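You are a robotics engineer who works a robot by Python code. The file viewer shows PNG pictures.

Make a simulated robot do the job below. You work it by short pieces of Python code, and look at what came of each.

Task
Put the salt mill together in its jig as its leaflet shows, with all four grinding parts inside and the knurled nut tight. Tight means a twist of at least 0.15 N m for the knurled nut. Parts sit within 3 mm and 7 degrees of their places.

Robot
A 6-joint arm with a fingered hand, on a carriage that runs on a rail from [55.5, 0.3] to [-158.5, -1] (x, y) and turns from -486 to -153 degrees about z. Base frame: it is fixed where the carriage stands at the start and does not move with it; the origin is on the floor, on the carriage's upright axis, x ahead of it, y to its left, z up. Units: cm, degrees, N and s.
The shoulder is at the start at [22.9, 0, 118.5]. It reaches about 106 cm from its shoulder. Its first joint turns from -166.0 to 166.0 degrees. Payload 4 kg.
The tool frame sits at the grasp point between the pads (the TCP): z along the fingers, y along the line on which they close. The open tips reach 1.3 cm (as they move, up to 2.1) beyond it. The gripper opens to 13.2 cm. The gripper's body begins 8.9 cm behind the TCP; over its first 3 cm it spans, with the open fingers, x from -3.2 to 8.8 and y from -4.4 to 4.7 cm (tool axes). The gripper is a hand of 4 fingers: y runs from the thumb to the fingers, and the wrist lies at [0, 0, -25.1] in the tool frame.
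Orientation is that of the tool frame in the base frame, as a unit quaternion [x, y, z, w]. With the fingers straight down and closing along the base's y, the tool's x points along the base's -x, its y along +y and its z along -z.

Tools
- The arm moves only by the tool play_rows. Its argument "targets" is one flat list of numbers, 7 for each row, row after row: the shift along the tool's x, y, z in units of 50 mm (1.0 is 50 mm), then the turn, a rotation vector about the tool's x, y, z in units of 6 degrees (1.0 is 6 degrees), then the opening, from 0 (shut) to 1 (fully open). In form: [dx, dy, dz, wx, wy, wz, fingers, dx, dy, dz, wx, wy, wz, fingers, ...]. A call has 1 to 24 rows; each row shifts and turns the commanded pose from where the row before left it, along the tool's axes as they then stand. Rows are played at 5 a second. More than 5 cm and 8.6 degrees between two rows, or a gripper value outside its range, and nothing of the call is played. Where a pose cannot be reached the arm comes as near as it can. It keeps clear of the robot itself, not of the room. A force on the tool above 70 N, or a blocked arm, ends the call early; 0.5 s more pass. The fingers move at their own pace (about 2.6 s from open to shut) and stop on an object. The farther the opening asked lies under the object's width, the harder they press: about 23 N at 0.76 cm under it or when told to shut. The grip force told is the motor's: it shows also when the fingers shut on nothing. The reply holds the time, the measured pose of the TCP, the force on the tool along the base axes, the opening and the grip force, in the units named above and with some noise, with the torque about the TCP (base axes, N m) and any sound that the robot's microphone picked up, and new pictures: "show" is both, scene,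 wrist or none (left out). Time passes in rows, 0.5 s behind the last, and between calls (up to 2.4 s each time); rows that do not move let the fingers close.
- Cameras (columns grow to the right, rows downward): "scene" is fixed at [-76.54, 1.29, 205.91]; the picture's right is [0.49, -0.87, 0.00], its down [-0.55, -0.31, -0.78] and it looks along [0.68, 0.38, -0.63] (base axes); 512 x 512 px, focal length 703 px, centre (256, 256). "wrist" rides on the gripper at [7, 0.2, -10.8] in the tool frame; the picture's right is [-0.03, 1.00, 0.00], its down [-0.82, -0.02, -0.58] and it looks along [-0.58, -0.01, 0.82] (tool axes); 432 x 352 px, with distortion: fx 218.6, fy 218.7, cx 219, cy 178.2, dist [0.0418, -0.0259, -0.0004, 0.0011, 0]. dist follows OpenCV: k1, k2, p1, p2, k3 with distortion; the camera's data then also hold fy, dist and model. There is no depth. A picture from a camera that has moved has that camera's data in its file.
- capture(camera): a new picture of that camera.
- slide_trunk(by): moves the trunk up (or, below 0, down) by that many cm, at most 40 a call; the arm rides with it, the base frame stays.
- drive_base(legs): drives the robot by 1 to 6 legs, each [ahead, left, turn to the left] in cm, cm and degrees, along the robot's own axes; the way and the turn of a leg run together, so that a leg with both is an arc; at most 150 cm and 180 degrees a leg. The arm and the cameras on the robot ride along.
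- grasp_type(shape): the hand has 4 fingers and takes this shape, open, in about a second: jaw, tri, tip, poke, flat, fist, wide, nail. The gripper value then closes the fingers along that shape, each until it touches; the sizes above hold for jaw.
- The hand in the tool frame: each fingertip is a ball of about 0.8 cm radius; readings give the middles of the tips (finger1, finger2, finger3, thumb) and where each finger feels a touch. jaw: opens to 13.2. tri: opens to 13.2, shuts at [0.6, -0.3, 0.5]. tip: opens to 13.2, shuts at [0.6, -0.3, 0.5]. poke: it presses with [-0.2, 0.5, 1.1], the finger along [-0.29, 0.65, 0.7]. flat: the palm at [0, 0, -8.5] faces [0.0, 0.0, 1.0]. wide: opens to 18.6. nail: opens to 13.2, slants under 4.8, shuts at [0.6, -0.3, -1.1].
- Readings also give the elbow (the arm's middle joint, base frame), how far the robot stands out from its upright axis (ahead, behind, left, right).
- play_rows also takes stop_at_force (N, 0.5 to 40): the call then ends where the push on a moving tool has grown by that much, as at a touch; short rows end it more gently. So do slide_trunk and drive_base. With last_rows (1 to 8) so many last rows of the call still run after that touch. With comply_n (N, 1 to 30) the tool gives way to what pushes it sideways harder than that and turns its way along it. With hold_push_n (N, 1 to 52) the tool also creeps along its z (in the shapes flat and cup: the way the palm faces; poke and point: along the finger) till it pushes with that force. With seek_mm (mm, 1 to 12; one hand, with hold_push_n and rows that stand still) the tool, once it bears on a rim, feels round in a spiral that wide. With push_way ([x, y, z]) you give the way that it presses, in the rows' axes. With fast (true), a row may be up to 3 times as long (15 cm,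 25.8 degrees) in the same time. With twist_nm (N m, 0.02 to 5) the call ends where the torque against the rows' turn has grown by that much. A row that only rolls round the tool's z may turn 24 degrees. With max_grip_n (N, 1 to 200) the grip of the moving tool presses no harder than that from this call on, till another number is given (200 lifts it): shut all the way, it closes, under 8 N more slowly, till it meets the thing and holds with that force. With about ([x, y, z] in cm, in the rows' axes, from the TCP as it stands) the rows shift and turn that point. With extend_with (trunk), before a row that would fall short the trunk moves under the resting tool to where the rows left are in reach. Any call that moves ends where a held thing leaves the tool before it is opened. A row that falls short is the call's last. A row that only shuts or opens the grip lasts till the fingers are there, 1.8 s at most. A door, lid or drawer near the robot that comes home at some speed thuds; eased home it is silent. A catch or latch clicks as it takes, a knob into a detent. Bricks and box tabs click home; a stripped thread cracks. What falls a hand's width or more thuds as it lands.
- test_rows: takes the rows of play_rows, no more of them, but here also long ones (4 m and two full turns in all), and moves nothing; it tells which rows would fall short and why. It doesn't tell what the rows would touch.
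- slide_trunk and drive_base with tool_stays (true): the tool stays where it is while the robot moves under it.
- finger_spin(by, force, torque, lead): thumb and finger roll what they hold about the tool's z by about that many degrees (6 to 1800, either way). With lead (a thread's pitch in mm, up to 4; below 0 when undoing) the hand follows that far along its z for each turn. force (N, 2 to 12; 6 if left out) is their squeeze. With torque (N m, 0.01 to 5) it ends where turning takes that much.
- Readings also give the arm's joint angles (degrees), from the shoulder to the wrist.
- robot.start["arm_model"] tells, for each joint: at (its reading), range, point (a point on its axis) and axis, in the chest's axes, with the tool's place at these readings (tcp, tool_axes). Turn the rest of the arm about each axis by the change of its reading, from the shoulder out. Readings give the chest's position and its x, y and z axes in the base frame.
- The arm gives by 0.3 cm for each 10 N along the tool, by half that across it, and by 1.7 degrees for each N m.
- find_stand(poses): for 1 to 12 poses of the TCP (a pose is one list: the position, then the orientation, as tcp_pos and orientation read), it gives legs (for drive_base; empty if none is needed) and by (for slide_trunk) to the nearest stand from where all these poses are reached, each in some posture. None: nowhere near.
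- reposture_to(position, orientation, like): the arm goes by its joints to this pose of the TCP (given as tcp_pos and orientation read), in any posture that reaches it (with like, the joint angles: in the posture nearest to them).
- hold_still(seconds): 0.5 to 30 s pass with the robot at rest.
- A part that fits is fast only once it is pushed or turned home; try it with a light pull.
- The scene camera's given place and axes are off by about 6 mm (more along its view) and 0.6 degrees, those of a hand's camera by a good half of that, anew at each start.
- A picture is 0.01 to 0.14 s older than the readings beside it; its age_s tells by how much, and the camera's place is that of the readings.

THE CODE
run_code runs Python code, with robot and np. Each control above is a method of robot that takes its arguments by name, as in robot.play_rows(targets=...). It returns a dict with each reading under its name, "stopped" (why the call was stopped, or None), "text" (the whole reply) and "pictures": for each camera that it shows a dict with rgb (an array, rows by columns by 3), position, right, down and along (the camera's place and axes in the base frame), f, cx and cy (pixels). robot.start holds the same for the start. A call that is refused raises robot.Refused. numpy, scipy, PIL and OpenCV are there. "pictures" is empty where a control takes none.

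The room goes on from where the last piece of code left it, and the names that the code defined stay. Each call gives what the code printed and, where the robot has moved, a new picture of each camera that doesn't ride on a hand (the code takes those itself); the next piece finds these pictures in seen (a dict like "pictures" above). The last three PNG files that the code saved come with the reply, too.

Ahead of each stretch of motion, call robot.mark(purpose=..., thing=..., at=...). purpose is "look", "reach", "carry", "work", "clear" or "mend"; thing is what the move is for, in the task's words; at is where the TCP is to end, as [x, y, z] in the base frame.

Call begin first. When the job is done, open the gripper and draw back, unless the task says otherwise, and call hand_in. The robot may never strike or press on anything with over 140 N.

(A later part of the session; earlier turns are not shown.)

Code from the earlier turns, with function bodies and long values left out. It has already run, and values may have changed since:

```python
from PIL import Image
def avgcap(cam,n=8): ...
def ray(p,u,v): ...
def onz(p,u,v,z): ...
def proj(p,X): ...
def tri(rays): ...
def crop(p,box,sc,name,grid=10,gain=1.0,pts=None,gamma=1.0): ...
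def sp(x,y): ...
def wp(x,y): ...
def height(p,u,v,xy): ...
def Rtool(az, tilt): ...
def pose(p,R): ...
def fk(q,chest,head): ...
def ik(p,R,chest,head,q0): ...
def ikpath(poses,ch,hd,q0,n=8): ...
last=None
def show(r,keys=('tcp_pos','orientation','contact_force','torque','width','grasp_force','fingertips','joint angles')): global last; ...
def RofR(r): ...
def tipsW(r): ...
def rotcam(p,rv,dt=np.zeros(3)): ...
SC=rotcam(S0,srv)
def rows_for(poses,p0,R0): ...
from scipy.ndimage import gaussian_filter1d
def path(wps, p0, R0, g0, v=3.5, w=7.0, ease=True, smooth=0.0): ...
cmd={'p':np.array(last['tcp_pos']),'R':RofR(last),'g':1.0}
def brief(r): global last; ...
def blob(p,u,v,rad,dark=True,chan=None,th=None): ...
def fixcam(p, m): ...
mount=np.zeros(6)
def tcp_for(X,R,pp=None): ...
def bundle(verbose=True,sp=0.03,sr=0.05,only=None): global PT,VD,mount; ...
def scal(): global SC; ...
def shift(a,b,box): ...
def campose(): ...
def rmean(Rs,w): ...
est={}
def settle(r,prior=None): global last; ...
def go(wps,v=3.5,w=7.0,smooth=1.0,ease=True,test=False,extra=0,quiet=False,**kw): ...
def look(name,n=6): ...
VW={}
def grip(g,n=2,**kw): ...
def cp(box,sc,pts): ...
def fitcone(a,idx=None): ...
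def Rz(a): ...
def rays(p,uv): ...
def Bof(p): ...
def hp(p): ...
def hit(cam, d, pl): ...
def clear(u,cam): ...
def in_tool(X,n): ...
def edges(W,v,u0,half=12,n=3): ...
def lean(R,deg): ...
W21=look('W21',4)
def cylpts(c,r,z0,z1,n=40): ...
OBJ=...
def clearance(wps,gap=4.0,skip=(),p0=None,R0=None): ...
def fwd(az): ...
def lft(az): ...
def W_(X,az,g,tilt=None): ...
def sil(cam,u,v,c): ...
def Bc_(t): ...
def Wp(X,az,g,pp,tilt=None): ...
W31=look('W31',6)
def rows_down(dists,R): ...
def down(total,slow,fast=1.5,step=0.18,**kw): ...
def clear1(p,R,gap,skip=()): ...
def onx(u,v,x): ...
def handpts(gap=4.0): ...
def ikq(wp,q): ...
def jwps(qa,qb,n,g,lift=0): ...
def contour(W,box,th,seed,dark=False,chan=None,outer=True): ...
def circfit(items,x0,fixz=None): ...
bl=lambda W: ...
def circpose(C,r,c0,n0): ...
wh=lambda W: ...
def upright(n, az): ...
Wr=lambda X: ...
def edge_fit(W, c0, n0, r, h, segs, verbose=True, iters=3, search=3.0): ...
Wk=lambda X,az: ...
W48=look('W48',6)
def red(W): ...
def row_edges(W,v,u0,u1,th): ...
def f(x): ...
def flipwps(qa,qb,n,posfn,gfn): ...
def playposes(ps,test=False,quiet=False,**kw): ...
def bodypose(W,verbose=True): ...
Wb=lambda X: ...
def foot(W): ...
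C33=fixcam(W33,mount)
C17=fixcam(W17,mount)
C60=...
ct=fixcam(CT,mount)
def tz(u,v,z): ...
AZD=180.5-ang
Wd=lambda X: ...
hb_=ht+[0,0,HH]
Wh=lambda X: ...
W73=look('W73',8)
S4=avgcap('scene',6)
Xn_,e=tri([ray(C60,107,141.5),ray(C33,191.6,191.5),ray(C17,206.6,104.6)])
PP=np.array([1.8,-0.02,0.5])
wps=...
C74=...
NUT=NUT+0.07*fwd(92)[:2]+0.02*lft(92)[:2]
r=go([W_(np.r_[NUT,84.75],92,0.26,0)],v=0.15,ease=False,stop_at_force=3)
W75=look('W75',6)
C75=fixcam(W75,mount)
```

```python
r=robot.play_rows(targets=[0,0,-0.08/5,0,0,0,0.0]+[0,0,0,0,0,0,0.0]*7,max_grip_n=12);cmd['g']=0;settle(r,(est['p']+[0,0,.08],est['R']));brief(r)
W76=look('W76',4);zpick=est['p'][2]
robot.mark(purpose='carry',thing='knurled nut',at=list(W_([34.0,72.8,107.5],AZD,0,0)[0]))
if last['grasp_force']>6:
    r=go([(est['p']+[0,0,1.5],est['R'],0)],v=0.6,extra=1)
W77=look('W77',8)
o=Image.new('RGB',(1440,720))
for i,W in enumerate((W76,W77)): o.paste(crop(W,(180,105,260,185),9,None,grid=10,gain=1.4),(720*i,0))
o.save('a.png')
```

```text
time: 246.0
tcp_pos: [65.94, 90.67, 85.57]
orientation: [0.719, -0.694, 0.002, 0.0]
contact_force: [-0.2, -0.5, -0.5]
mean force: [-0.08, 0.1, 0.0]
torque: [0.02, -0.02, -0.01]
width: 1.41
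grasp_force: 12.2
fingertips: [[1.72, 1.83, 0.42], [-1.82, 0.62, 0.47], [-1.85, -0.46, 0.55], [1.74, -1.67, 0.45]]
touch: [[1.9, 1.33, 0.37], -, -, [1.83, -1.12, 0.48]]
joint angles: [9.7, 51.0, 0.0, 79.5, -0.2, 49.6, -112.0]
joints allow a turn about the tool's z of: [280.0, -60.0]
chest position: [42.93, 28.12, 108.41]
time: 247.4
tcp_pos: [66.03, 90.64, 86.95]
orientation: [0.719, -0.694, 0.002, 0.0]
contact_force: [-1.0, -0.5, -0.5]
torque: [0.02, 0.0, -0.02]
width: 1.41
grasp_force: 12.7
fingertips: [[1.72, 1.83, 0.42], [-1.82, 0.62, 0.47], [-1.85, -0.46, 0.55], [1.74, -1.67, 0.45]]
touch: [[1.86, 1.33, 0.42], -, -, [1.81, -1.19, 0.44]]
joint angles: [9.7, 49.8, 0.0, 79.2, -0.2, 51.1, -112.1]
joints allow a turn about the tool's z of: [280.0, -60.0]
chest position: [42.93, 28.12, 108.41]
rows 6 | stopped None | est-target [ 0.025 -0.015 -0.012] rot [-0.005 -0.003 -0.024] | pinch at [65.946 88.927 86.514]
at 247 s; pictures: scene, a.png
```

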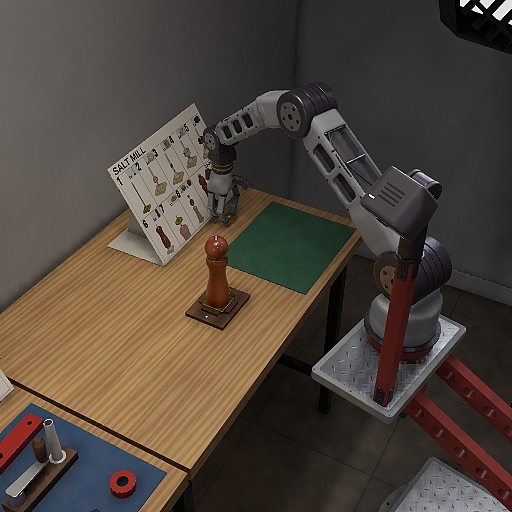

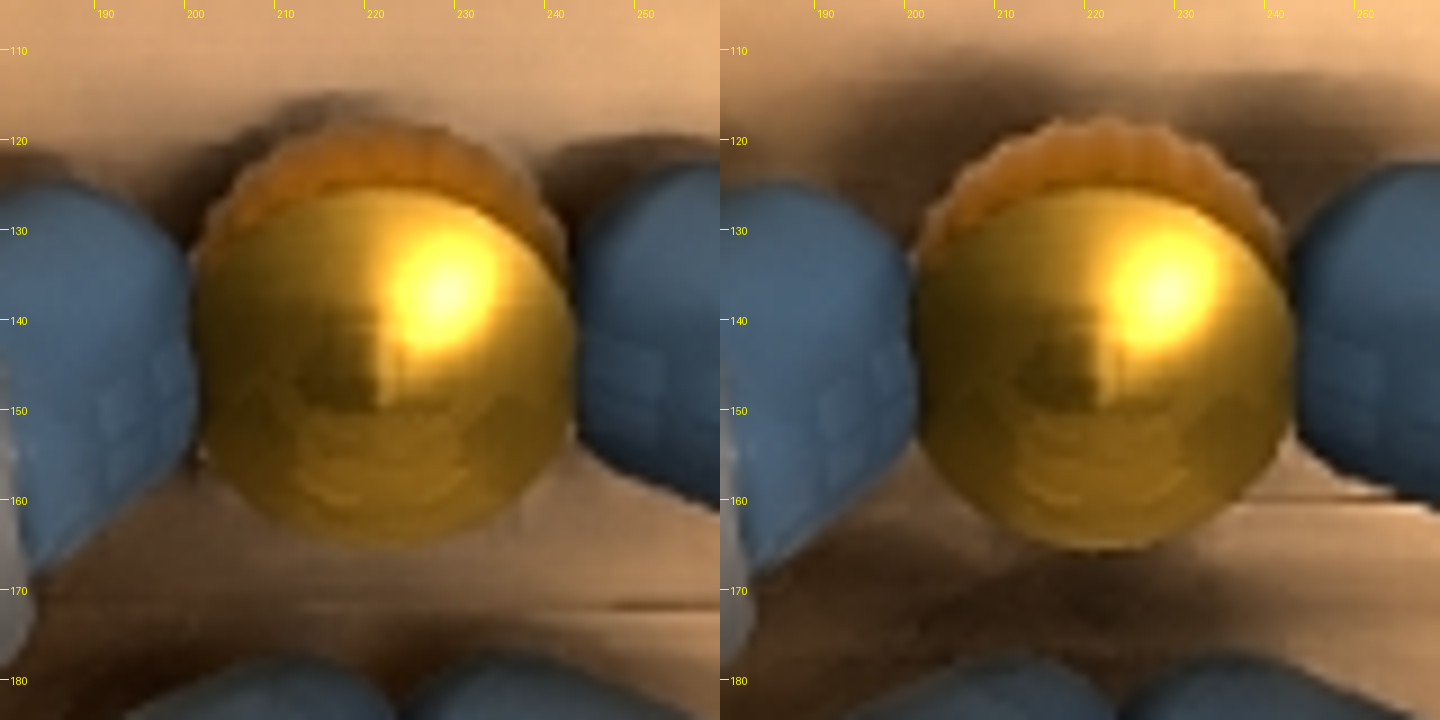

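```python
zb=zpick-84.03;print('nut bottom at tool z',zb)
print('pole',tri([ray(C74,221.3,125.3),ray(C75,221.3,150.0),ray(C33,191.6,195)]))
for hk in (1.35,1.45,1.55):
    a,b=tz(222,125.2,zb-hk),tz(222,165.7,zb-hk);print(hk,(a+b)/2,np.linalg.norm(a-b)/2)
for hp_ in (1.85,1.95,2.05): print(hp_,tz(221.8,149.5,zb-hp_))
a,b=tz(222,125.2,zb-1.45),tz(222,165.7,zb-1.45);nbt=(a+b)/2;nbt[2]=zb
Rn=Rtool(AZD,0);Wn=lambda X:(tcp_for(X,Rn,nbt),Rn,0)
wps=[(est['p']+[-0.5,-0.8,8],est['R'],0),Wn([56,84,105]),Wn([43,78,108.8]),Wn([35.2,74.9,107.7])]
OBJ['head']=(np.array([34.0,72.8]),2.75,105.55)
clearance(wps,gap=2)
r=go(wps,v=3.0,w=4,smooth=0.9,extra=1)
W78=look('W78',8);C78=fixcam(W78,mount)
crop(W78,(190,70,290,180),9,'a.png',grid=5,gain=1.1,pts=proj(C78,[[33.97,72.83,106.74],[33.97,72.83,105.53]]))
```

```text
nut bottom at tool z 1.4920887956508295
pole (array([65.894, 88.896, 85.772]), [np.float64(0.003522735495688877), np.float64(0.05799474926782794), np.float64(0.060852715391681654)])
1.35 [1.747 0.055 0.142] 1.2338847910211088
1.45 [1.797 0.055 0.042] 1.2225984048600074
1.55 [ 1.847  0.055 -0.058] 1.2113120186989055
1.85 [ 1.831  0.042 -0.358]
1.95 [ 1.883  0.043 -0.458]
2.05 [ 1.935  0.043 -0.558]
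{'shaft': 2.7, 'body': 9.1, 'head': 3.7, 'jig': 22.9, 'table': 3.8, 'leaf': 3.4}
time: 251.3
tcp_pos: [35.04, 76.55, 109.14]
orientation: [0.764, -0.645, -0.003, -0.001]
contact_force: [0.2, 1.2, -0.8]
torque: [0.0, 0.02, 0.01]
width: 1.42
grasp_force: 11.3
fingertips: [[1.72, 1.83, 0.42], [-1.82, 0.62, 0.47], [-1.85, -0.46, 0.55], [1.74, -1.67, 0.45]]
touch: [[1.87, 1.23, 0.36], -, -, [1.84, -1.27, 0.4]]
joint angles: [-19.6, 13.7, 0.0, 104.8, 0.1, 61.2, -90.5]
joints allow a turn about the tool's z of: [260.0, -80.0]
chest position: [42.93, 28.12, 108.41]
rows 19 | stopped None | est-target [ 0.038 -0.032 -0.049] rot [0.12  0.057 0.027] | pinch at [ 35.313  74.878 108.639]
at 251 s; pictures: scene, a.png
```

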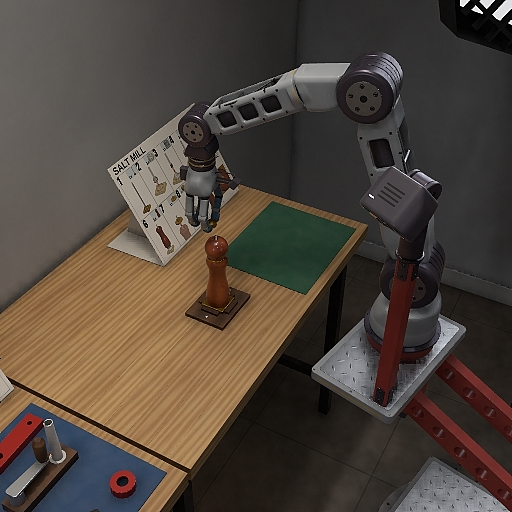

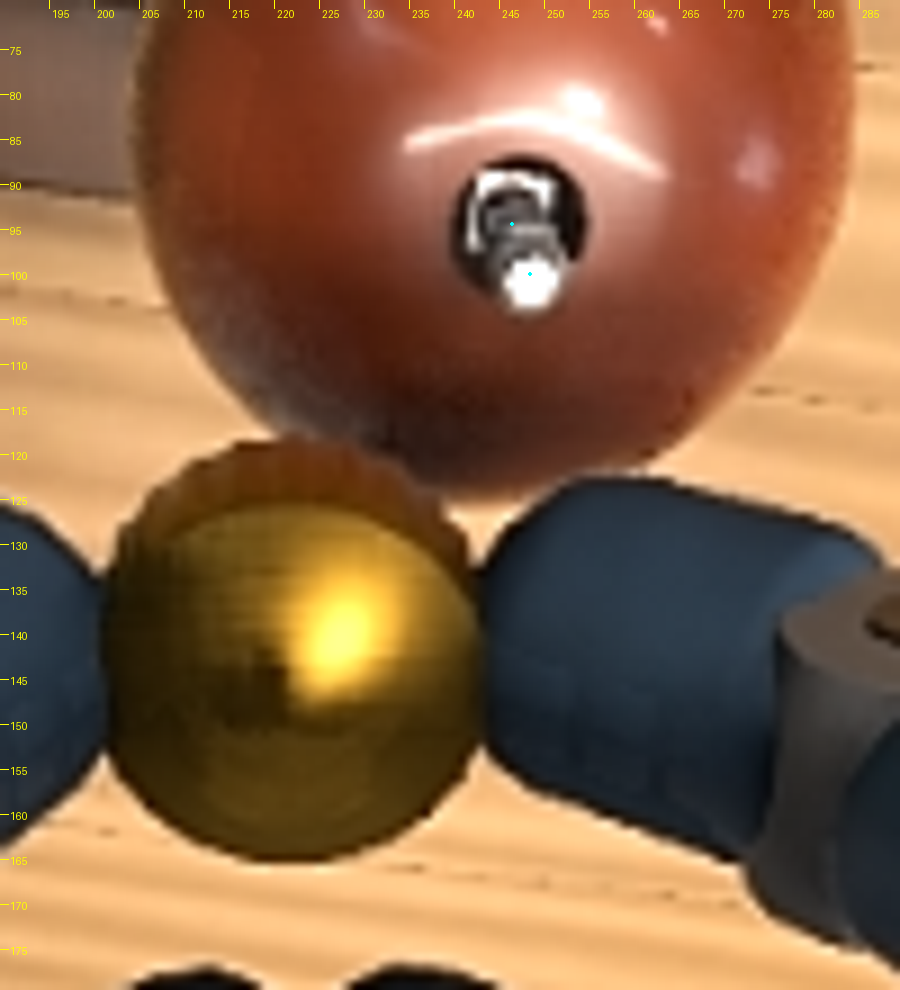

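```python
ut,_=blob(W78,248.4,101,5,dark=False,th=205);Xt=onz(C78,*ut,106.74);print(ut,Xt)
R1=est['R'];nbt[0]=1.79;Wn=lambda X:(tcp_for(X,R1,nbt),R1,0)
r=go([Wn(np.r_[Xt[:2]+[.1,.2],107.4]),Wn(np.r_[Xt[:2],107.05])],v=0.9,smooth=.4,quiet=True)
r=go([Wn(np.r_[Xt[:2],105.5])],v=0.1,ease=False,stop_at_force=2.5)
W79=look('W79',8);print('nut bottom',est['p']+est['R']@nbt)
crop(W79,(165,75,280,190),8,'a.png',grid=10,gain=1.3)
```

```text
[248.672 100.879] [ 33.944  72.883 106.74 ]
rows 5 | stopped None | est-target [-0.008 -0.032  0.022] rot [0.08  0.045 0.029] | pinch at [ 34.013  72.852 108.061]
time: 255.8
tcp_pos: [33.77, 74.64, 107.46]
orientation: [0.764, -0.645, -0.002, 0.0]
contact_force: [-0.6, 0.8, 0.6]
torque: [0.0, -0.03, 0.0]
width: 1.41
grasp_force: 11.7
fingertips: [[1.72, 1.83, 0.42], [-1.82, 0.62, 0.47], [-1.85, -0.46, 0.55], [1.74, -1.67, 0.45]]
touch: [[1.92, 1.25, 0.39], -, -, [1.72, -1.19, 0.39]]
joint angles: [-21.4, 12.5, 0.0, 109.1, 0.2, 58.1, -88.7]
joints allow a turn about the tool's z of: [260.0, -80.0]
chest position: [42.93, 28.12, 108.41]
stopped in row 14: the force on the tool changed by as much as was asked; the commanded pose now lies on the row's line, as far along as the tool got
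rows 16 | stopped stopped in row 14: the force on the tool changed by as much as was asked; the commanded pose now lies on the row's line, as far along as the tool got | est-target [ 0.01  -0.066  0.429] rot [0.061 0.139 0.058] | pinch at [ 34.032  72.818 106.918]
nut bottom [ 33.953  72.818 105.926]
at 256 s; pictures: scene, a.png
```

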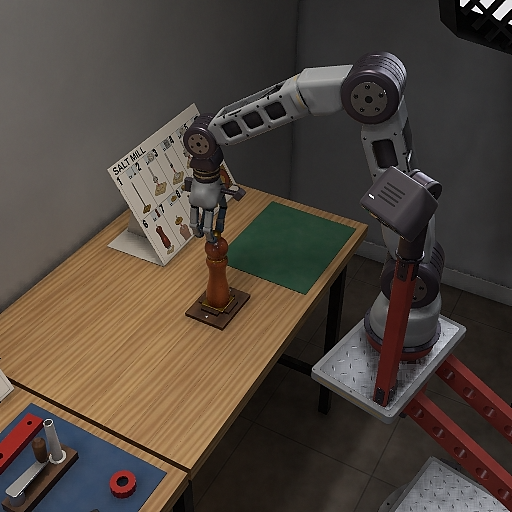

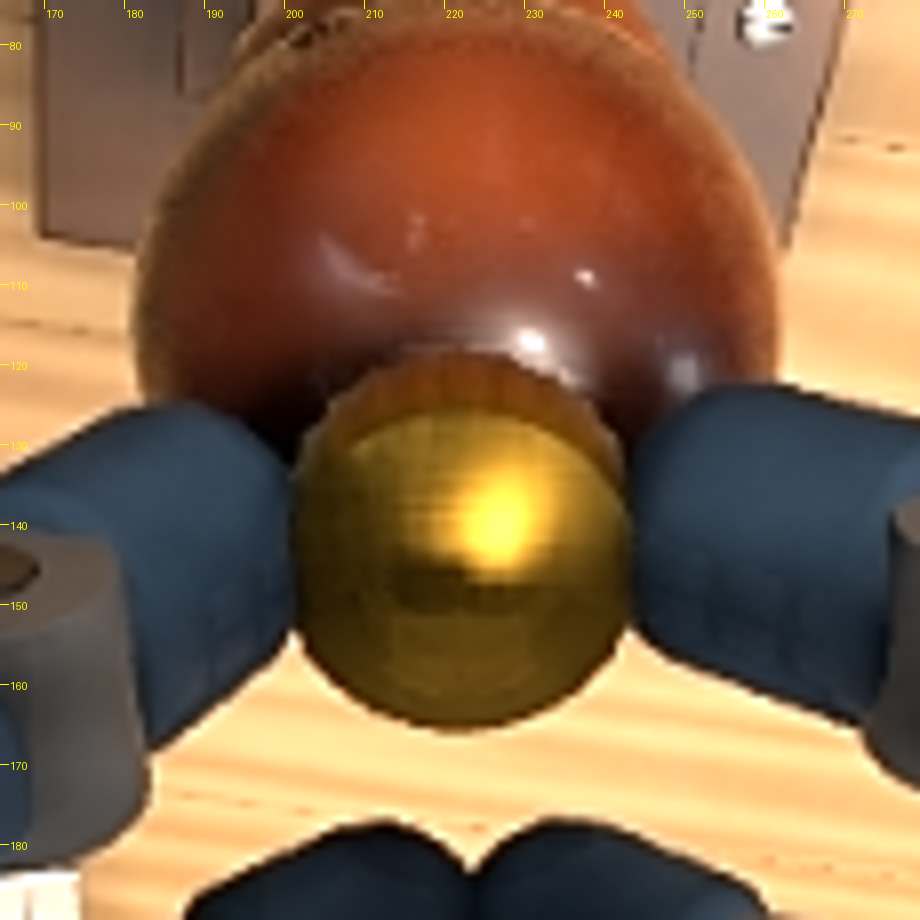

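```python
import inspect
print({k:v for k,v in last.items() if k not in ('pictures','text')})
print(last.get('text'))
print(est, cmd)
W=look('nut_before',4)
S=avgcap('scene',6)
crop(S,(180,190,270,330),7,'b.png')
```

```text
{'stopped': "stopped in row 14: the force on the tool changed by as much as was asked; the commanded pose now lies on the row's line, as far along as the tool got", 'time': 255.8, 'tcp_pos': [33.77, 74.64, 107.46], 'orientation': [0.764, -0.645, -0.002, 0.0], 'contact_force': [-0.6, 0.8, 0.6], 'torque': [0.0, -0.03, 0.0], 'width': 1.41, 'grasp_force': 11.7, 'shape': 'tip', 'fingertips': [[1.72, 1.83, 0.42], [-1.82, 0.62, 0.47], [-1.85, -0.46, 0.55], [1.74, -1.67, 0.45]], 'touch': [[1.92, 1.25, 0.39], None, None, [1.72, -1.19, 0.39]], 'joint angles': [-21.4, 12.5, 0.0, 109.1, 0.2, 58.1, -88.7], 'elbow': [40.32, 41.0, 148.8], "joints allow a turn about the tool's z of": [260.0, -80.0], 'trunk travel left (down, up)': [-40.0, 22.9], 'robot x, y, heading': [37.72, 0.29, 79.5], 'stands out': [78.1, 53.9, 217.8, 42.5], 'chest position': [42.93, 28.12, 108.41], 'chest axes': [[0.1813, 0.9834, 0.0], [-0.9834, 0.1813, 0.0], [0.0, 0.0, 1.0]], 'stopped in row 14': "the force on the tool changed by as much as was asked; the commanded pose now lies on the row's line, as far along as the tool got"}
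time: 255.8
tcp_pos: [33.77, 74.64, 107.46]
orientation: [0.764, -0.645, -0.002, 0.0]
contact_force: [-0.6, 0.8, 0.6]
torque: [0.0, -0.03, 0.0]
width: 1.41
grasp_force: 11.7
shape: tip
fingertips: [[1.72, 1.83, 0.42], [-1.82, 0.62, 0.47], [-1.85, -0.46, 0.55], [1.74, -1.67, 0.45]]
touch: [[1.92, 1.25, 0.39], -, -, [1.72, -1.19, 0.39]]
joint angles: [-21.4, 12.5, 0.0, 109.1, 0.2, 58.1, -88.7]
elbow: [40.32, 41.0, 148.8]
joints allow a turn about the tool's z of: [260.0, -80.0]
trunk travel left (down, up): [-40.0, 22.9]
robot x, y, heading: [37.72, 0.29, 79.5]
stands out: [78.1, 53.9, 217.8, 42.5]
chest position: [42.93, 28.12, 108.41]
chest axes: [[0.1813, 0.9834, 0.0], [-0.9834, 0.1813, 0.0], [0.0, 0.0, 1.0]]
stopped in row 14: the force on the tool changed by as much as was asked; the commanded pose now lies on the row's line, as far along as the tool got
{'p': array([ 33.712,  74.587, 107.425]), 'R': array([[ 0.168, -0.986, -0.003],
       [-0.986, -0.168,  0.003],
       [-0.004,  0.003, -1.   ]])} {'p': array([ 33.701,  74.654, 106.996]), 'R': array([[ 0.167, -0.986, -0.001],
       [-0.986, -0.167,  0.002],
       [-0.002,  0.001, -1.   ]]), 'g': 0.0}
at 256 s; pictures: b.png
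```

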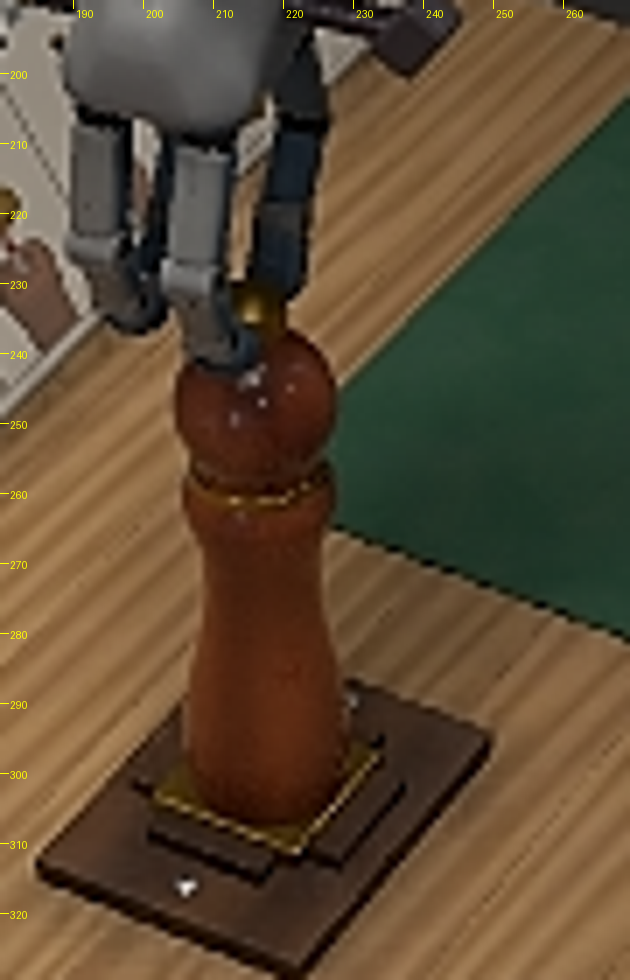

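```python
robot.mark(purpose='work',thing='knurled nut',at=[33.72,74.6,107.03])
crop(W,(140,100,300,260),5,'a.png')
r=robot.finger_spin(by=12,force=6,torque=0.2,lead=0.8)
settle(r);print(r['text'])
W2=look('nut_1',4)
crop(W2,(140,100,300,260),5,'b.png')
```

```text
time: 261.2
tcp_pos: [33.79, 74.63, 107.41]
orientation: [-0.692, 0.722, 0.001, 0.001]
contact_force: [0.9, 0.5, -0.5]
mean force: [0.8, 0.13, 0.79]
torque: [0.01, 0.0, 0.01]
width: 2.03
grasp_force: 0.0
shape: tip
fingertips: [[1.75, 1.72, 0.37], [-1.77, 1.01, 0.56], [-1.87, -0.77, 0.53], [1.76, -2.19, 0.37]]
touch: [-, -, -, [1.86, -1.46, 0.41]]
joint angles: [-21.5, 12.6, 0.0, 109.2, 0.0, 58.1, -76.6]
elbow: [40.32, 41.0, 148.8]
trunk travel left (down, up): [-40.0, 22.9]
robot x, y, heading: [37.72, 0.29, 79.5]
stands out: [78.1, 53.9, 217.8, 42.5]
chest position: [42.93, 28.12, 108.41]
chest axes: [[0.1813, 0.9834, 0.0], [-0.9834, 0.1813, 0.0], [0.0, 0.0, 1.0]]
fingers rolled: 12.0
strokes: 1
at 261 s; pictures: scene, a.png, b.png
```

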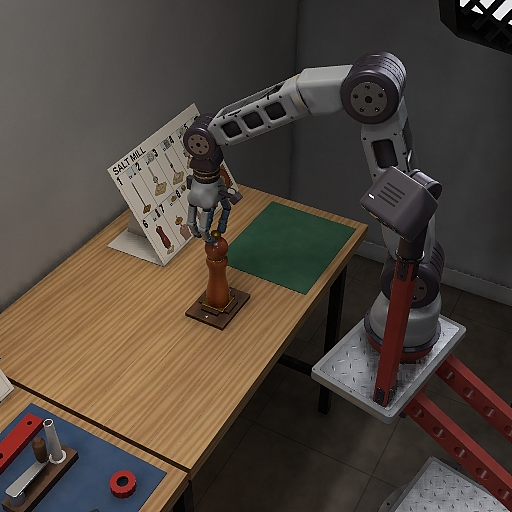

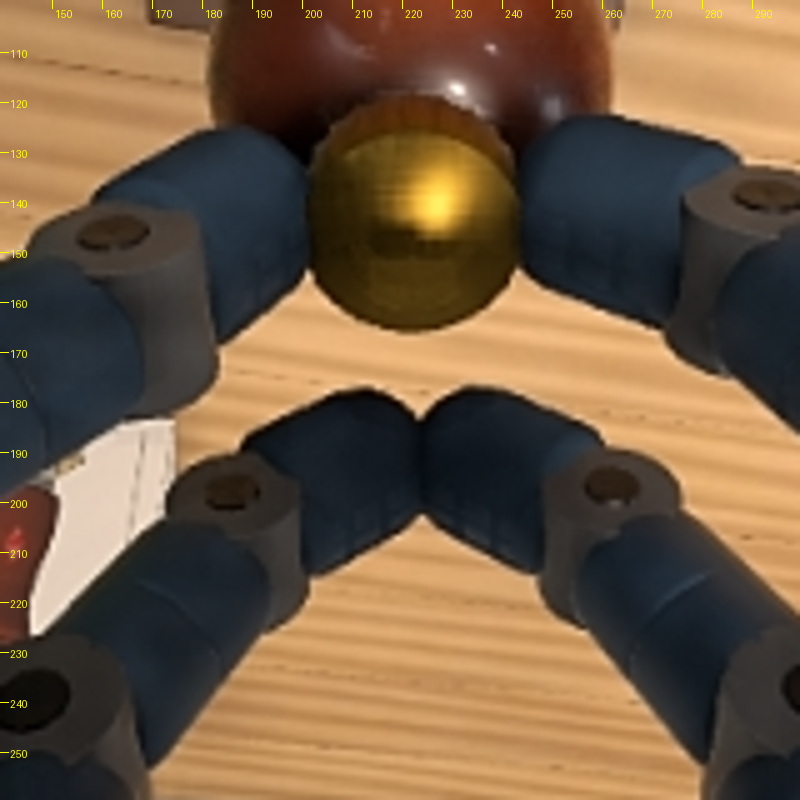

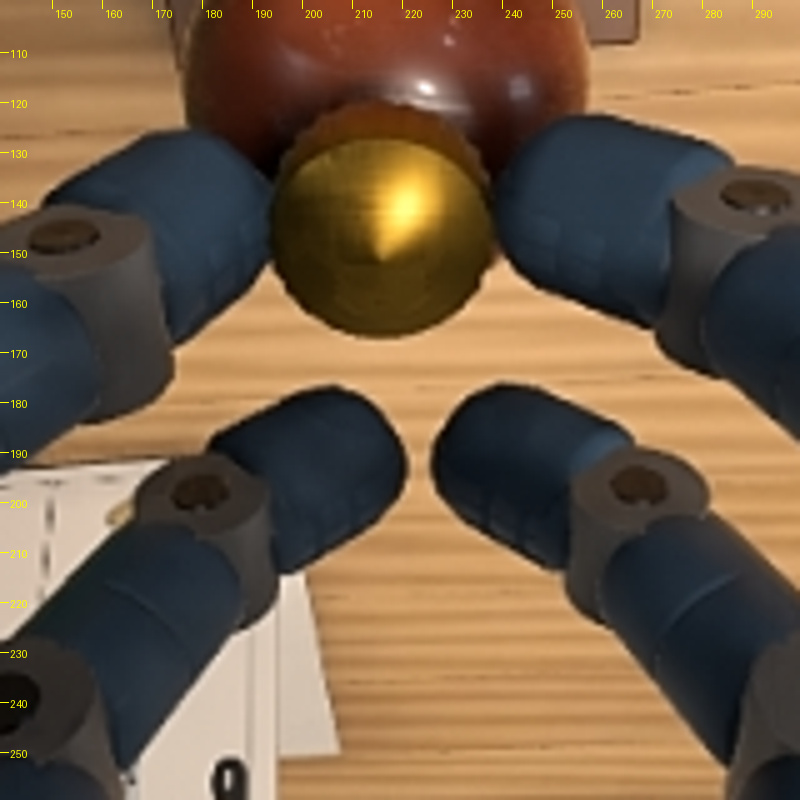

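```python
NA=np.array([1.79,0.055,0.0])
def tq(r):
    R=RofR(r);F=np.array(r.get('mean force',r['contact_force']));T=np.array(r['torque'])
    d=-(R@NA)/100.
    Tn=T+np.cross(d,np.array(r['contact_force']))
    return np.round(R.T@F,2),np.round(Tn[2],3)
rows=[[-0.025/5,-0.18/5,0,0,0,0,0.17],[-0.025/5,-0.18/5,0,0,0,0,0.0]]+[[0,0,0,0,0,0,0.0]]*4
r=robot.play_rows(targets=[float(x) for row in rows for x in row],max_grip_n=10)
cmd['g']=0.0
settle(r);brief(r);print(tq(r))
W2=look('nut_2',4)
crop(W2,(140,100,300,260),5,'b.png')
print(est['p']+est['R']@NA)
```

```text
time: 262.5
tcp_pos: [34.08, 74.75, 107.36]
orientation: [-0.692, 0.722, 0.001, 0.001]
contact_force: [-0.5, 0.0, -0.3]
mean force: [-1.02, -0.18, -0.09]
torque: [0.05, 0.03, -0.03]
width: 1.66
grasp_force: 9.8
fingertips: [[1.81, 1.57, 0.41], [-1.74, 0.55, 0.35], [-1.81, -0.47, 0.38], [1.87, -1.9, 0.44]]
touch: [[1.86, 1.05, 0.52], -, -, [1.76, -1.4, 0.4]]
joint angles: [-21.1, 12.6, 0.0, 109.2, 0.0, 58.1, -76.9]
joints allow a turn about the tool's z of: [250.0, -90.0]
chest position: [42.92, 28.12, 108.41]
(array([0.22, 1.01, 0.09]), np.float64(-0.021))
[ 34.018  72.886 107.362]
at 263 s; pictures: scene, b.png
```

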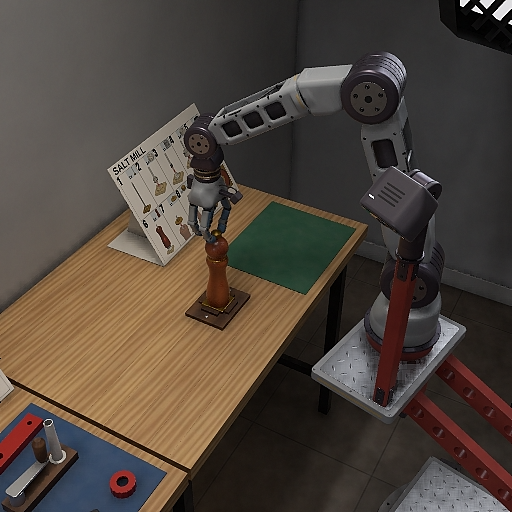

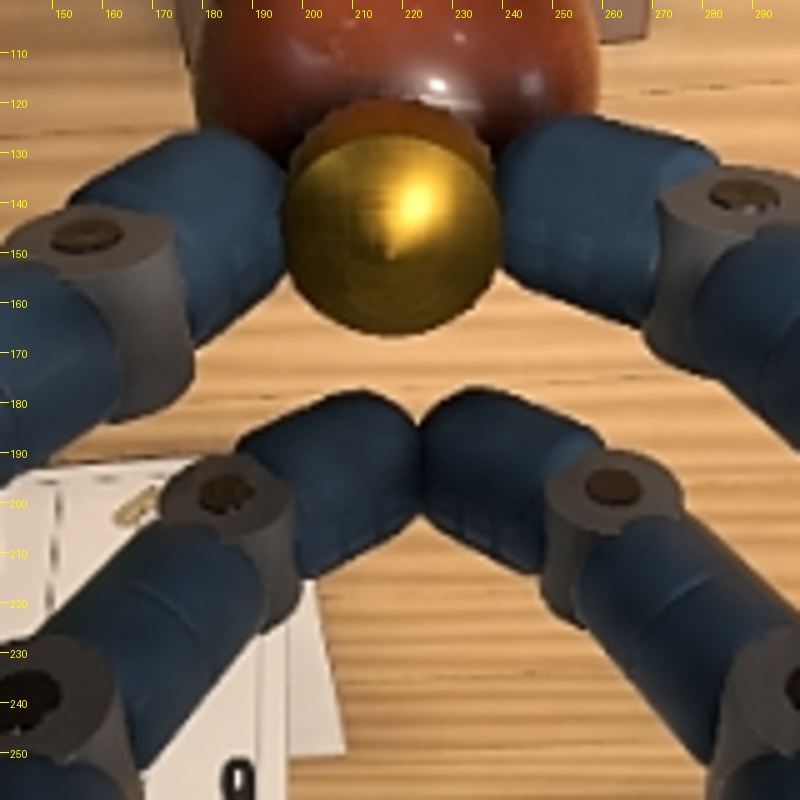

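```python
import cv2
def shift(A,B,box):
    a=cv2.cvtColor(A['rgb'].astype(np.float32),cv2.COLOR_RGB2GRAY);b=cv2.cvtColor(B['rgb'].astype(np.float32),cv2.COLOR_RGB2GRAY)
    x0,y0,x1,y1=box
    m=np.zeros(a.shape,np.uint8);m[y0:y1,x0:x1]=255
    M=np.eye(2,3,dtype=np.float32)
    cc,M=cv2.findTransformECC(b,a,M,cv2.MOTION_TRANSLATION,(3,100,1e-6),m,3)
    return -M[:,2],cc
A,B=VW['nut_1'],VW['nut_2']
Image.fromarray(np.clip(B['rgb'],0,255).astype(np.uint8)).resize((1296,1056),Image.BICUBIC).save('a.png')
for nm,box in dict(head=(172,85,265,118),jig=(160,5,280,45),nut=(200,122,236,160),leaf=(130,225,215,300),left=(10,10,120,100),right=(310,10,420,100)).items():
    try: print(nm,shift(A,B,box))
    except Exception as e: print(nm,'fail')
for k in ('nut_before','nut_1','nut_2'): print(k,VW[k]['tcp'],VW[k]['raw']['position'],VW[k]['position'])
```

```text
head (array([ 2.066, -0.685], dtype=float32), 0.9931991634751383)
jig (array([ 2.284, -0.852], dtype=float32), 0.995980448546368)
nut (array([ 2.231, -0.55 ], dtype=float32), 0.9966784898356197)
leaf (array([2.465, 0.453], dtype=float32), 0.9859494155941656)
left (array([ 1.801, -0.484], dtype=float32), 0.9987366355483118)
right (array([ 2.443, -0.764], dtype=float32), 0.9918385056247373)
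nut_before [ 33.712  74.587 107.425] [ 34.67  67.56 118.16] [ 34.725  67.619 118.2  ]
nut_1 [ 33.778  74.636 107.373] [ 33.29  67.63 118.12] [ 33.291  67.622 118.155]
nut_2 [ 34.148  74.672 107.366] [ 33.74  67.59 118.16] [ 33.661  67.662 118.15 ]
at 263 s; pictures: a.png
```

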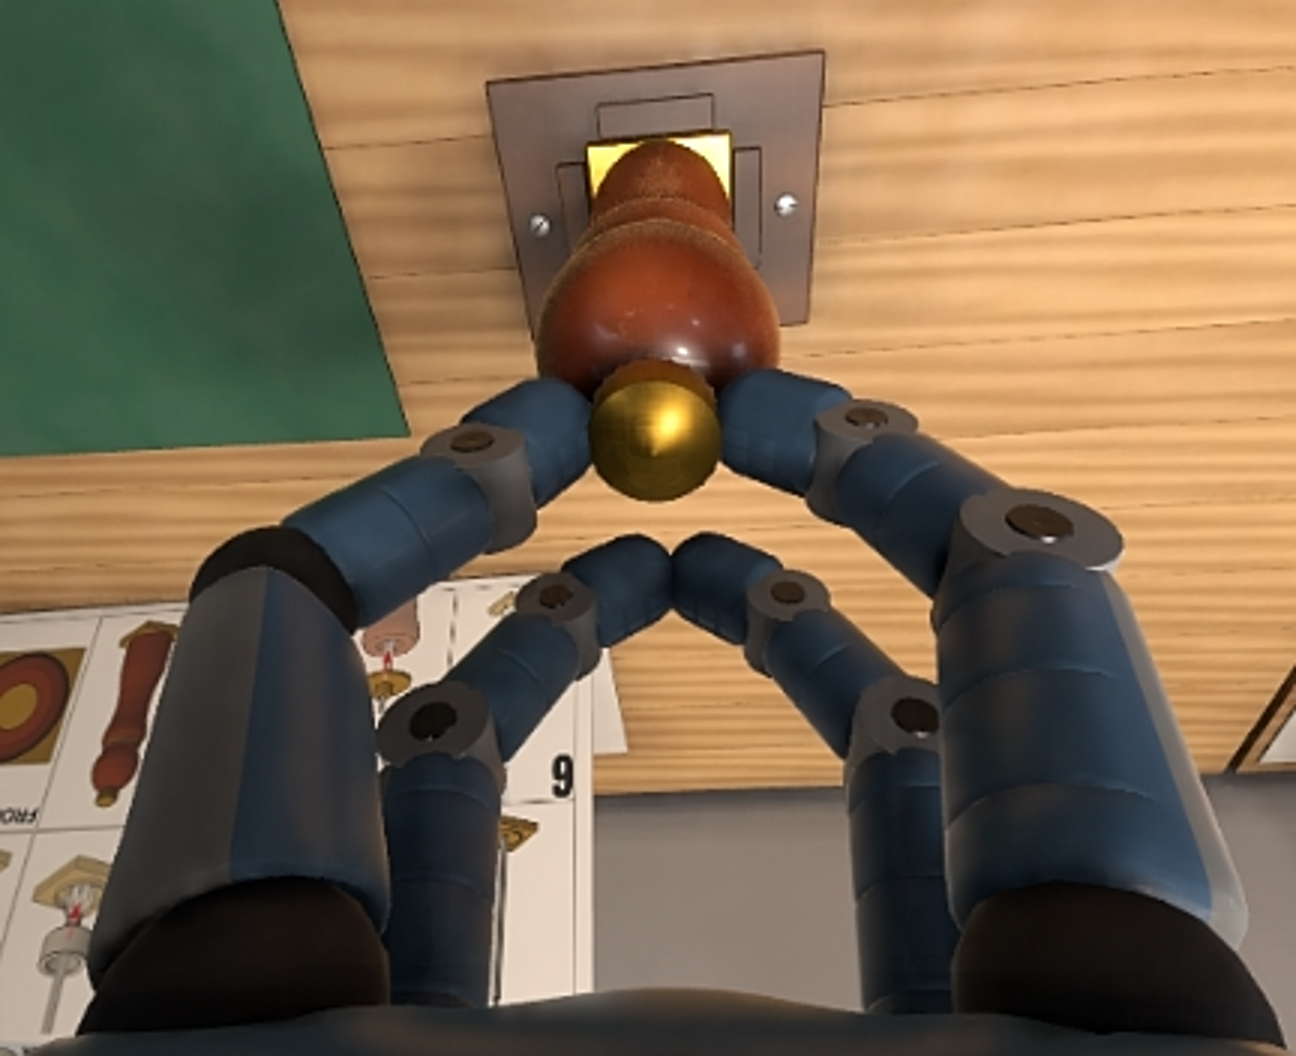

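```python
S2=avgcap('scene',8)
for nm,box in dict(head=(200,246,232,268),mid=(203,268,230,285),jig=(185,300,250,326),table=(100,330,180,400)).items():
    print(nm,shift(S,S2,box))
# nut position in the tool frame from the picture
def nut_tool(W):
    d,cc=shift(VW['nut_before'],W,(206,122,238,162))
    return d,cc
print(nut_tool(VW['nut_2']),nut_tool(VW['nut_1']))
print(np.linalg.norm(np.array([33.96,72.83,103])-SC['position'])/703)
```

```text
head (array([ 0.21 , -0.322], dtype=float32), 0.9859103268043345)
mid (array([ 0.225, -0.227], dtype=float32), 0.9987888329547784)
jig (array([ 0.011, -0.023], dtype=float32), 0.998896590429115)
table (array([-0.037,  0.032], dtype=float32), 0.9994616248379092)
(array([-4.644,  1.495], dtype=float32), 0.9693935271614548) (array([-6.809,  2.023], dtype=float32), 0.9660783967926224)
0.23710933557107777
at 263 s; pictures: none, as the robot has not moved
```

```python
NA=np.array([1.74,-0.20,0.0])
def turn_rows(ang,g,rate=20.,lead=0.08,ramp=(0.4,0.8)):
    s=np.sign(ang);A=abs(ang)
    w=list(ramp);nmid=max(0,int(np.ceil(A/rate-2*sum(ramp))))
    w=np.array(w+[1]*nmid+w[::-1]);st=A*w/w.sum()
    return [[0,0,lead*a/360./5*(1 if s>0 else 0),0,0,s*a/6.,g] for a in st]
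flat=lambda rows:[float(x) for row in rows for x in row]
rows=[[0,0.19/5,0,0,0,0,0.0]]+turn_rows(240,0.0,18.)
print(len(rows),robot.test_rows(targets=flat(rows))['text'])
r=robot.play_rows(targets=flat(rows),about=[float(x) for x in NA],twist_nm=0.12)
settle(r);brief(r);print(tq(r),r['stopped'])
W2=look('nut_3',4)
crop(W2,(140,100,300,260),5,'b.png')
print(est['p']+est['R']@NA,nut_tool(W2))
S2=avgcap('scene',8)
print('lean',shift(S,S2,(203,268,230,285)))
```

```text
16 every row is in reach
fingertips at the last pose, as now bent (base frame): [[36.3, 74.0, 107.0], [32.6, 73.3, 107.0], [32.1, 74.2, 107.0], [34.7, 77.1, 107.0]]
Traceback (most recent call last):
  File "code115", line 10, in <module>
    r=robot.play_rows(targets=flat(rows),about=[float(x) for x in NA],twist_nm=0.12)
Refused: row 3 steps farther than a row can; nothing moved
at 263 s; pictures: scene
```

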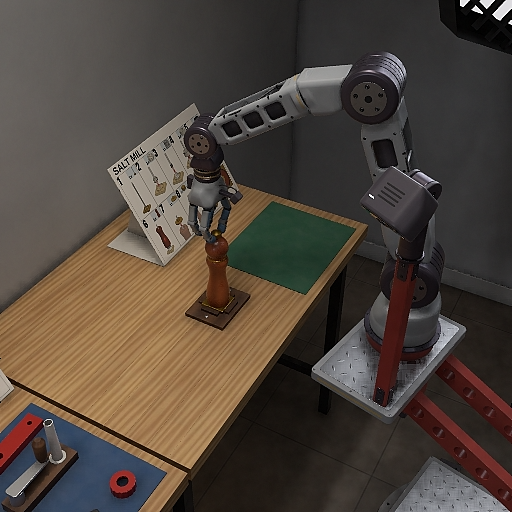

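```python
rows=[[0,0.19/5,0,0,0,0,0.0]]+turn_rows(186,0.0,8.5,ramp=(0.6,))
print(len(rows),max(x[5] for x in rows)*6)
r=robot.play_rows(targets=flat(rows),about=[float(x) for x in NA],twist_nm=0.12)
settle(r);brief(r);print(tq(r),r['stopped'])
W2=look('nut_3',4)
crop(W2,(140,100,300,260),5,'b.png')
print(est['p']+est['R']@NA,nut_tool(W2))
S2=avgcap('scene',8)
print('lean',shift(S,S2,(203,268,230,285)))
crop(S2,(180,190,270,330),7,'a.png')
```

```text
24 8.378378378378377
time: 268.1
tcp_pos: [33.96, 71.02, 107.39]
orientation: [0.756, 0.654, -0.002, 0.001]
contact_force: [-0.6, -0.2, 0.4]
torque: [-0.04, 0.01, 0.07]
width: 1.68
grasp_force: 9.9
fingertips: [[1.88, 1.55, 0.54], [-1.74, 0.55, 0.35], [-1.81, -0.47, 0.38], [1.83, -2.05, 0.34]]
touch: [[1.91, 0.94, 0.55], -, -, [1.77, -1.36, 0.37]]
joint angles: [-22.0, 8.4, 0.0, 114.8, 0.2, 56.8, 109.7]
joints allow a turn about the tool's z of: [60.0, -280.0]
chest position: [42.92, 28.12, 108.41]
(array([-0.29, -0.57, -0.4 ]), np.float64(0.06)) None
Traceback (most recent call last):
  File "code116", line 7, in <module>
    print(est['p']+est['R']@NA,nut_tool(W2))
                               ~~~~~~~~^^^^
  File "code114", line 6, in nut_tool
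    d,cc=shift(VW['nut_before'],W,(206,122,238,162))
         ~~~~~^^^^^^^^^^^^^^^^^^^^^^^^^^^^^^^^^^^^^^
  File "code113", line 7, in shift
    cc,M=cv2.findTransformECC(b,a,M,cv2.MOTION_TRANSLATION,(3,100,1e-6),m,3)
         ~~~~~~~~~~~~~~~~~~~~^^^^^^^^^^^^^^^^^^^^^^^^^^^^^^^^^^^^^^^^^^^^^^^
cv2.error: OpenCV(4.12.0) /io/opencv/modules/video/src/ecc.cpp:589: error: (-7:Iterations do not converge) The algorithm stopped before its convergence. The correlation is going to be minimized. Images may be uncorrelated or non-overlapped in function 'findTransformECC'
at 268 s; pictures: scene, b.png
```

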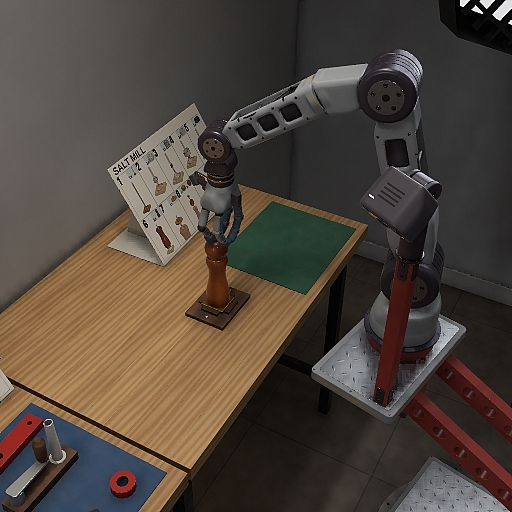

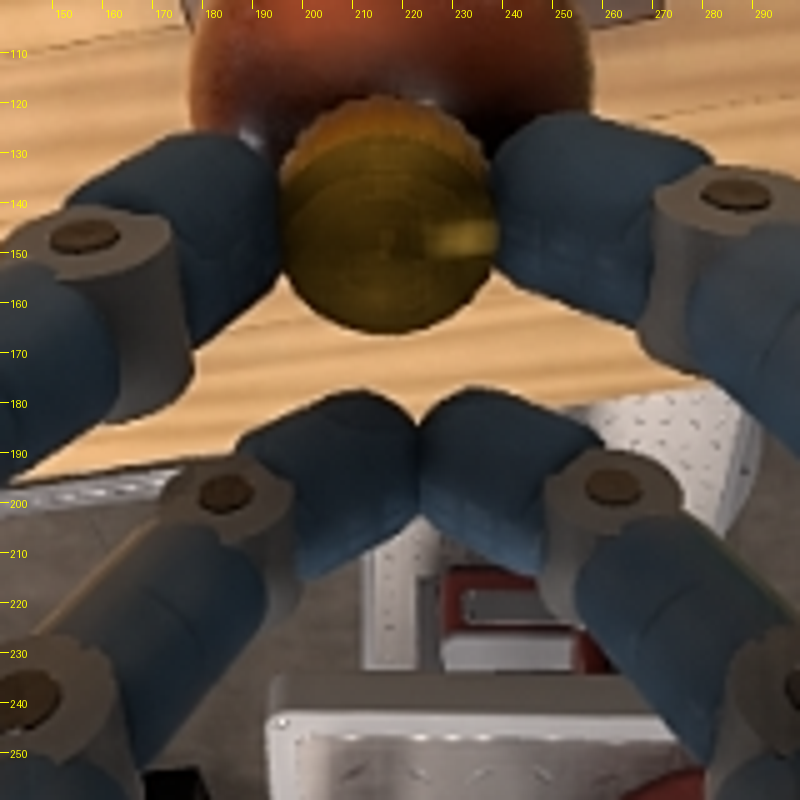

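```python
S2=avgcap('scene',8)
print('lean',shift(S,S2,(203,268,230,285)))
crop(S2,(180,190,270,330),7,'a.png')
from scipy.ndimage import map_coordinates
from scipy.optimize import least_squares
def nut_circ(W,c0=(217.5,145),r0=21.5):
    rgb=W['rgb'].astype(float);c=np.array(c0,float)
    f=rgb[...,0]*0.3+rgb[...,1]*0.3+rgb[...,2]*0.4
    for it in range(3):
        P=[]
        for a in np.radians(np.arange(40,141,5)):
            d=np.array([np.cos(a),np.sin(a)]);t=np.arange(r0-4,r0+4,0.1)
            xy=c+np.outer(t,d);v=map_coordinates(f,[xy[:,1],xy[:,0]],order=3,mode='nearest')
            g=np.gradient(v);i=np.argmax(g);P.append(xy[i])
        P=np.array(P)
        s=least_squares(lambda q:np.linalg.norm(P-q,axis=1)-r0,c,loss='soft_l1',f_scale=0.2);c=s.x
    return np.round(c,2),round(float(np.std(s.fun)),2)
for k in ('nut_before','nut_1','nut_2','nut_3'): print(k,nut_circ(VW[k],(222 if k=='nut_before' else 217,145)),VW[k]['tcp'],VW[k]['tcp']+VW[k]['R']@NA)
```

```text
lean (array([-0.258,  0.058], dtype=float32), 0.9892351357410202)
nut_before (array([221.91, 144.82]), 0.33) [ 33.712  74.587 107.425] [ 34.201  72.906 107.418]
nut_1 (array([215.94, 146.02]), 0.28) [ 33.778  74.636 107.373] [ 33.907  72.889 107.369]
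nut_2 (array([217.93, 145.61]), 0.32) [ 34.148  74.672 107.366] [ 34.275  72.925 107.362]
nut_3 (array([216.81, 145.31]), 0.33) [ 33.958  70.995 107.377] [ 34.008  72.746 107.372]
at 268 s; pictures: a.png
```

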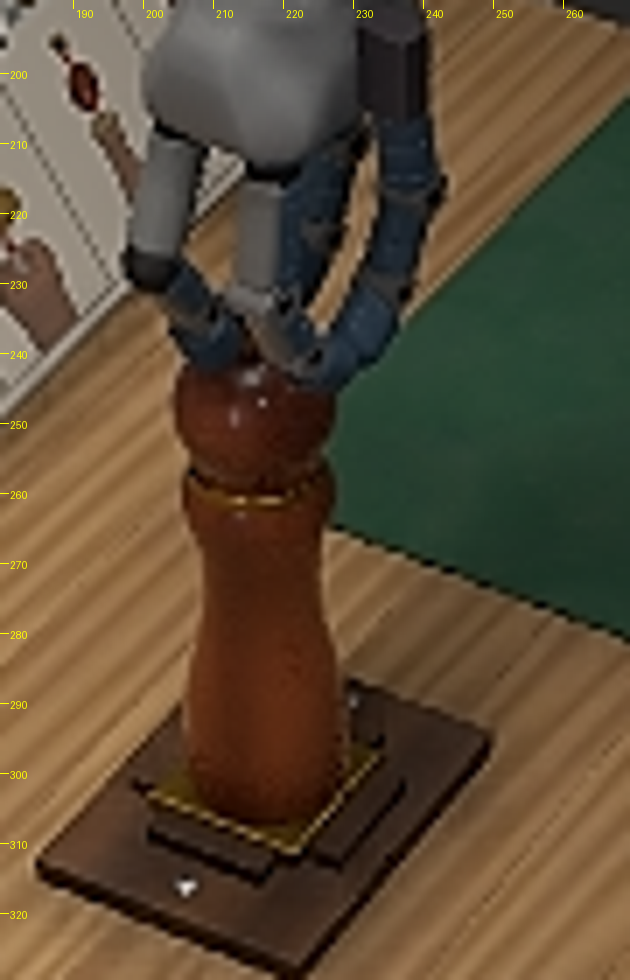

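```python
GO=0.27
rows=turn_rows(54,0.0,8.5,ramp=(0.6,))+[[0,0,0,0,0,0,0.0]]*2
r=robot.play_rows(targets=flat(rows),about=[float(x) for x in NA],twist_nm=0.15)
brief(r);print(tq(r),r['stopped'])
if not r['stopped']:
    NB=[1.8,0.0,0.0]
    rows=[[0,0,0,0,0,0,GO],[-0.04/5,-0.22/5,0,0,0,0,GO]]+turn_rows(-326,GO,23.,ramp=(0.35,0.75))
    print(len(rows),max(abs(x[5]) for x in rows)*6)
    try:
        r=robot.play_rows(targets=flat(rows),about=NB);PURE=True
    except robot.Refused as e:
        print('refused',e);PURE=False
        r=robot.play_rows(targets=flat(rows),about=NB,fast=True)
    cmd['g']=GO;NA=np.array(NB)
    settle(r);brief(r);print(tq(r),r['stopped'])
    W2=look('nut_4',4)
    crop(W2,(140,100,300,260),5,'b.png')
    print(nut_circ(W2,(221,145)),est['p']+est['R']@NA)
    S2=avgcap('scene',8)
    print('lean',shift(S,S2,(203,268,230,285)))
    crop(S2,(180,190,270,330),7,'a.png')
```

```text
time: 270.6
tcp_pos: [32.61, 71.79, 107.46]
orientation: [0.971, 0.24, -0.002, 0.001]
contact_force: [0.3, -1.4, -0.4]
mean force: [-0.78, -0.49, -0.3]
torque: [-0.04, 0.04, 0.05]
width: 1.62
grasp_force: 10.0
fingertips: [[1.88, 1.55, 0.54], [-1.74, 0.55, 0.35], [-1.81, -0.47, 0.38], [1.83, -2.05, 0.34]]
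touch: [[1.91, 1.03, 0.55], -, -, [1.82, -1.4, 0.37]]
joint angles: [-23.5, 9.7, 0.0, 113.0, 0.3, 57.4, 165.2]
joints allow a turn about the tool's z of: [0.0, -330.0]
chest position: [42.92, 28.12, 108.41]
(array([-0.92,  0.07,  0.3 ]), np.float64(0.073)) None
18 22.95774647887324
refused row 4 steps farther than a row can; nothing moved
time: 275.6
tcp_pos: [32.35, 73.15, 107.59]
orientation: [0.999, -0.053, -0.001, -0.001]
contact_force: [0.4, 0.3, 0.5]
torque: [-0.03, -0.02, -0.01]
width: 3.67
grasp_force: 0.1
fingertips: [[1.76, 2.6, 0.54], [-1.76, 2.56, 0.49], [-1.75, -2.65, 0.57], [1.82, -2.57, 0.52]]
joint angles: [-23.7, 11.2, 0.0, 110.8, 0.0, 57.9, -160.8]
joints allow a turn about the tool's z of: [330.0, -10.0]
chest position: [42.93, 28.12, 108.41]
(array([ 0.36, -0.34, -0.5 ]), np.float64(-0.016)) None
(array([222.48, 144.85]), 0.29) [ 34.106  73.061 107.503]
lean (array([-0.136, -0.003], dtype=float32), 0.9981452872984871)
at 276 s; pictures: scene, b.png, a.png
```

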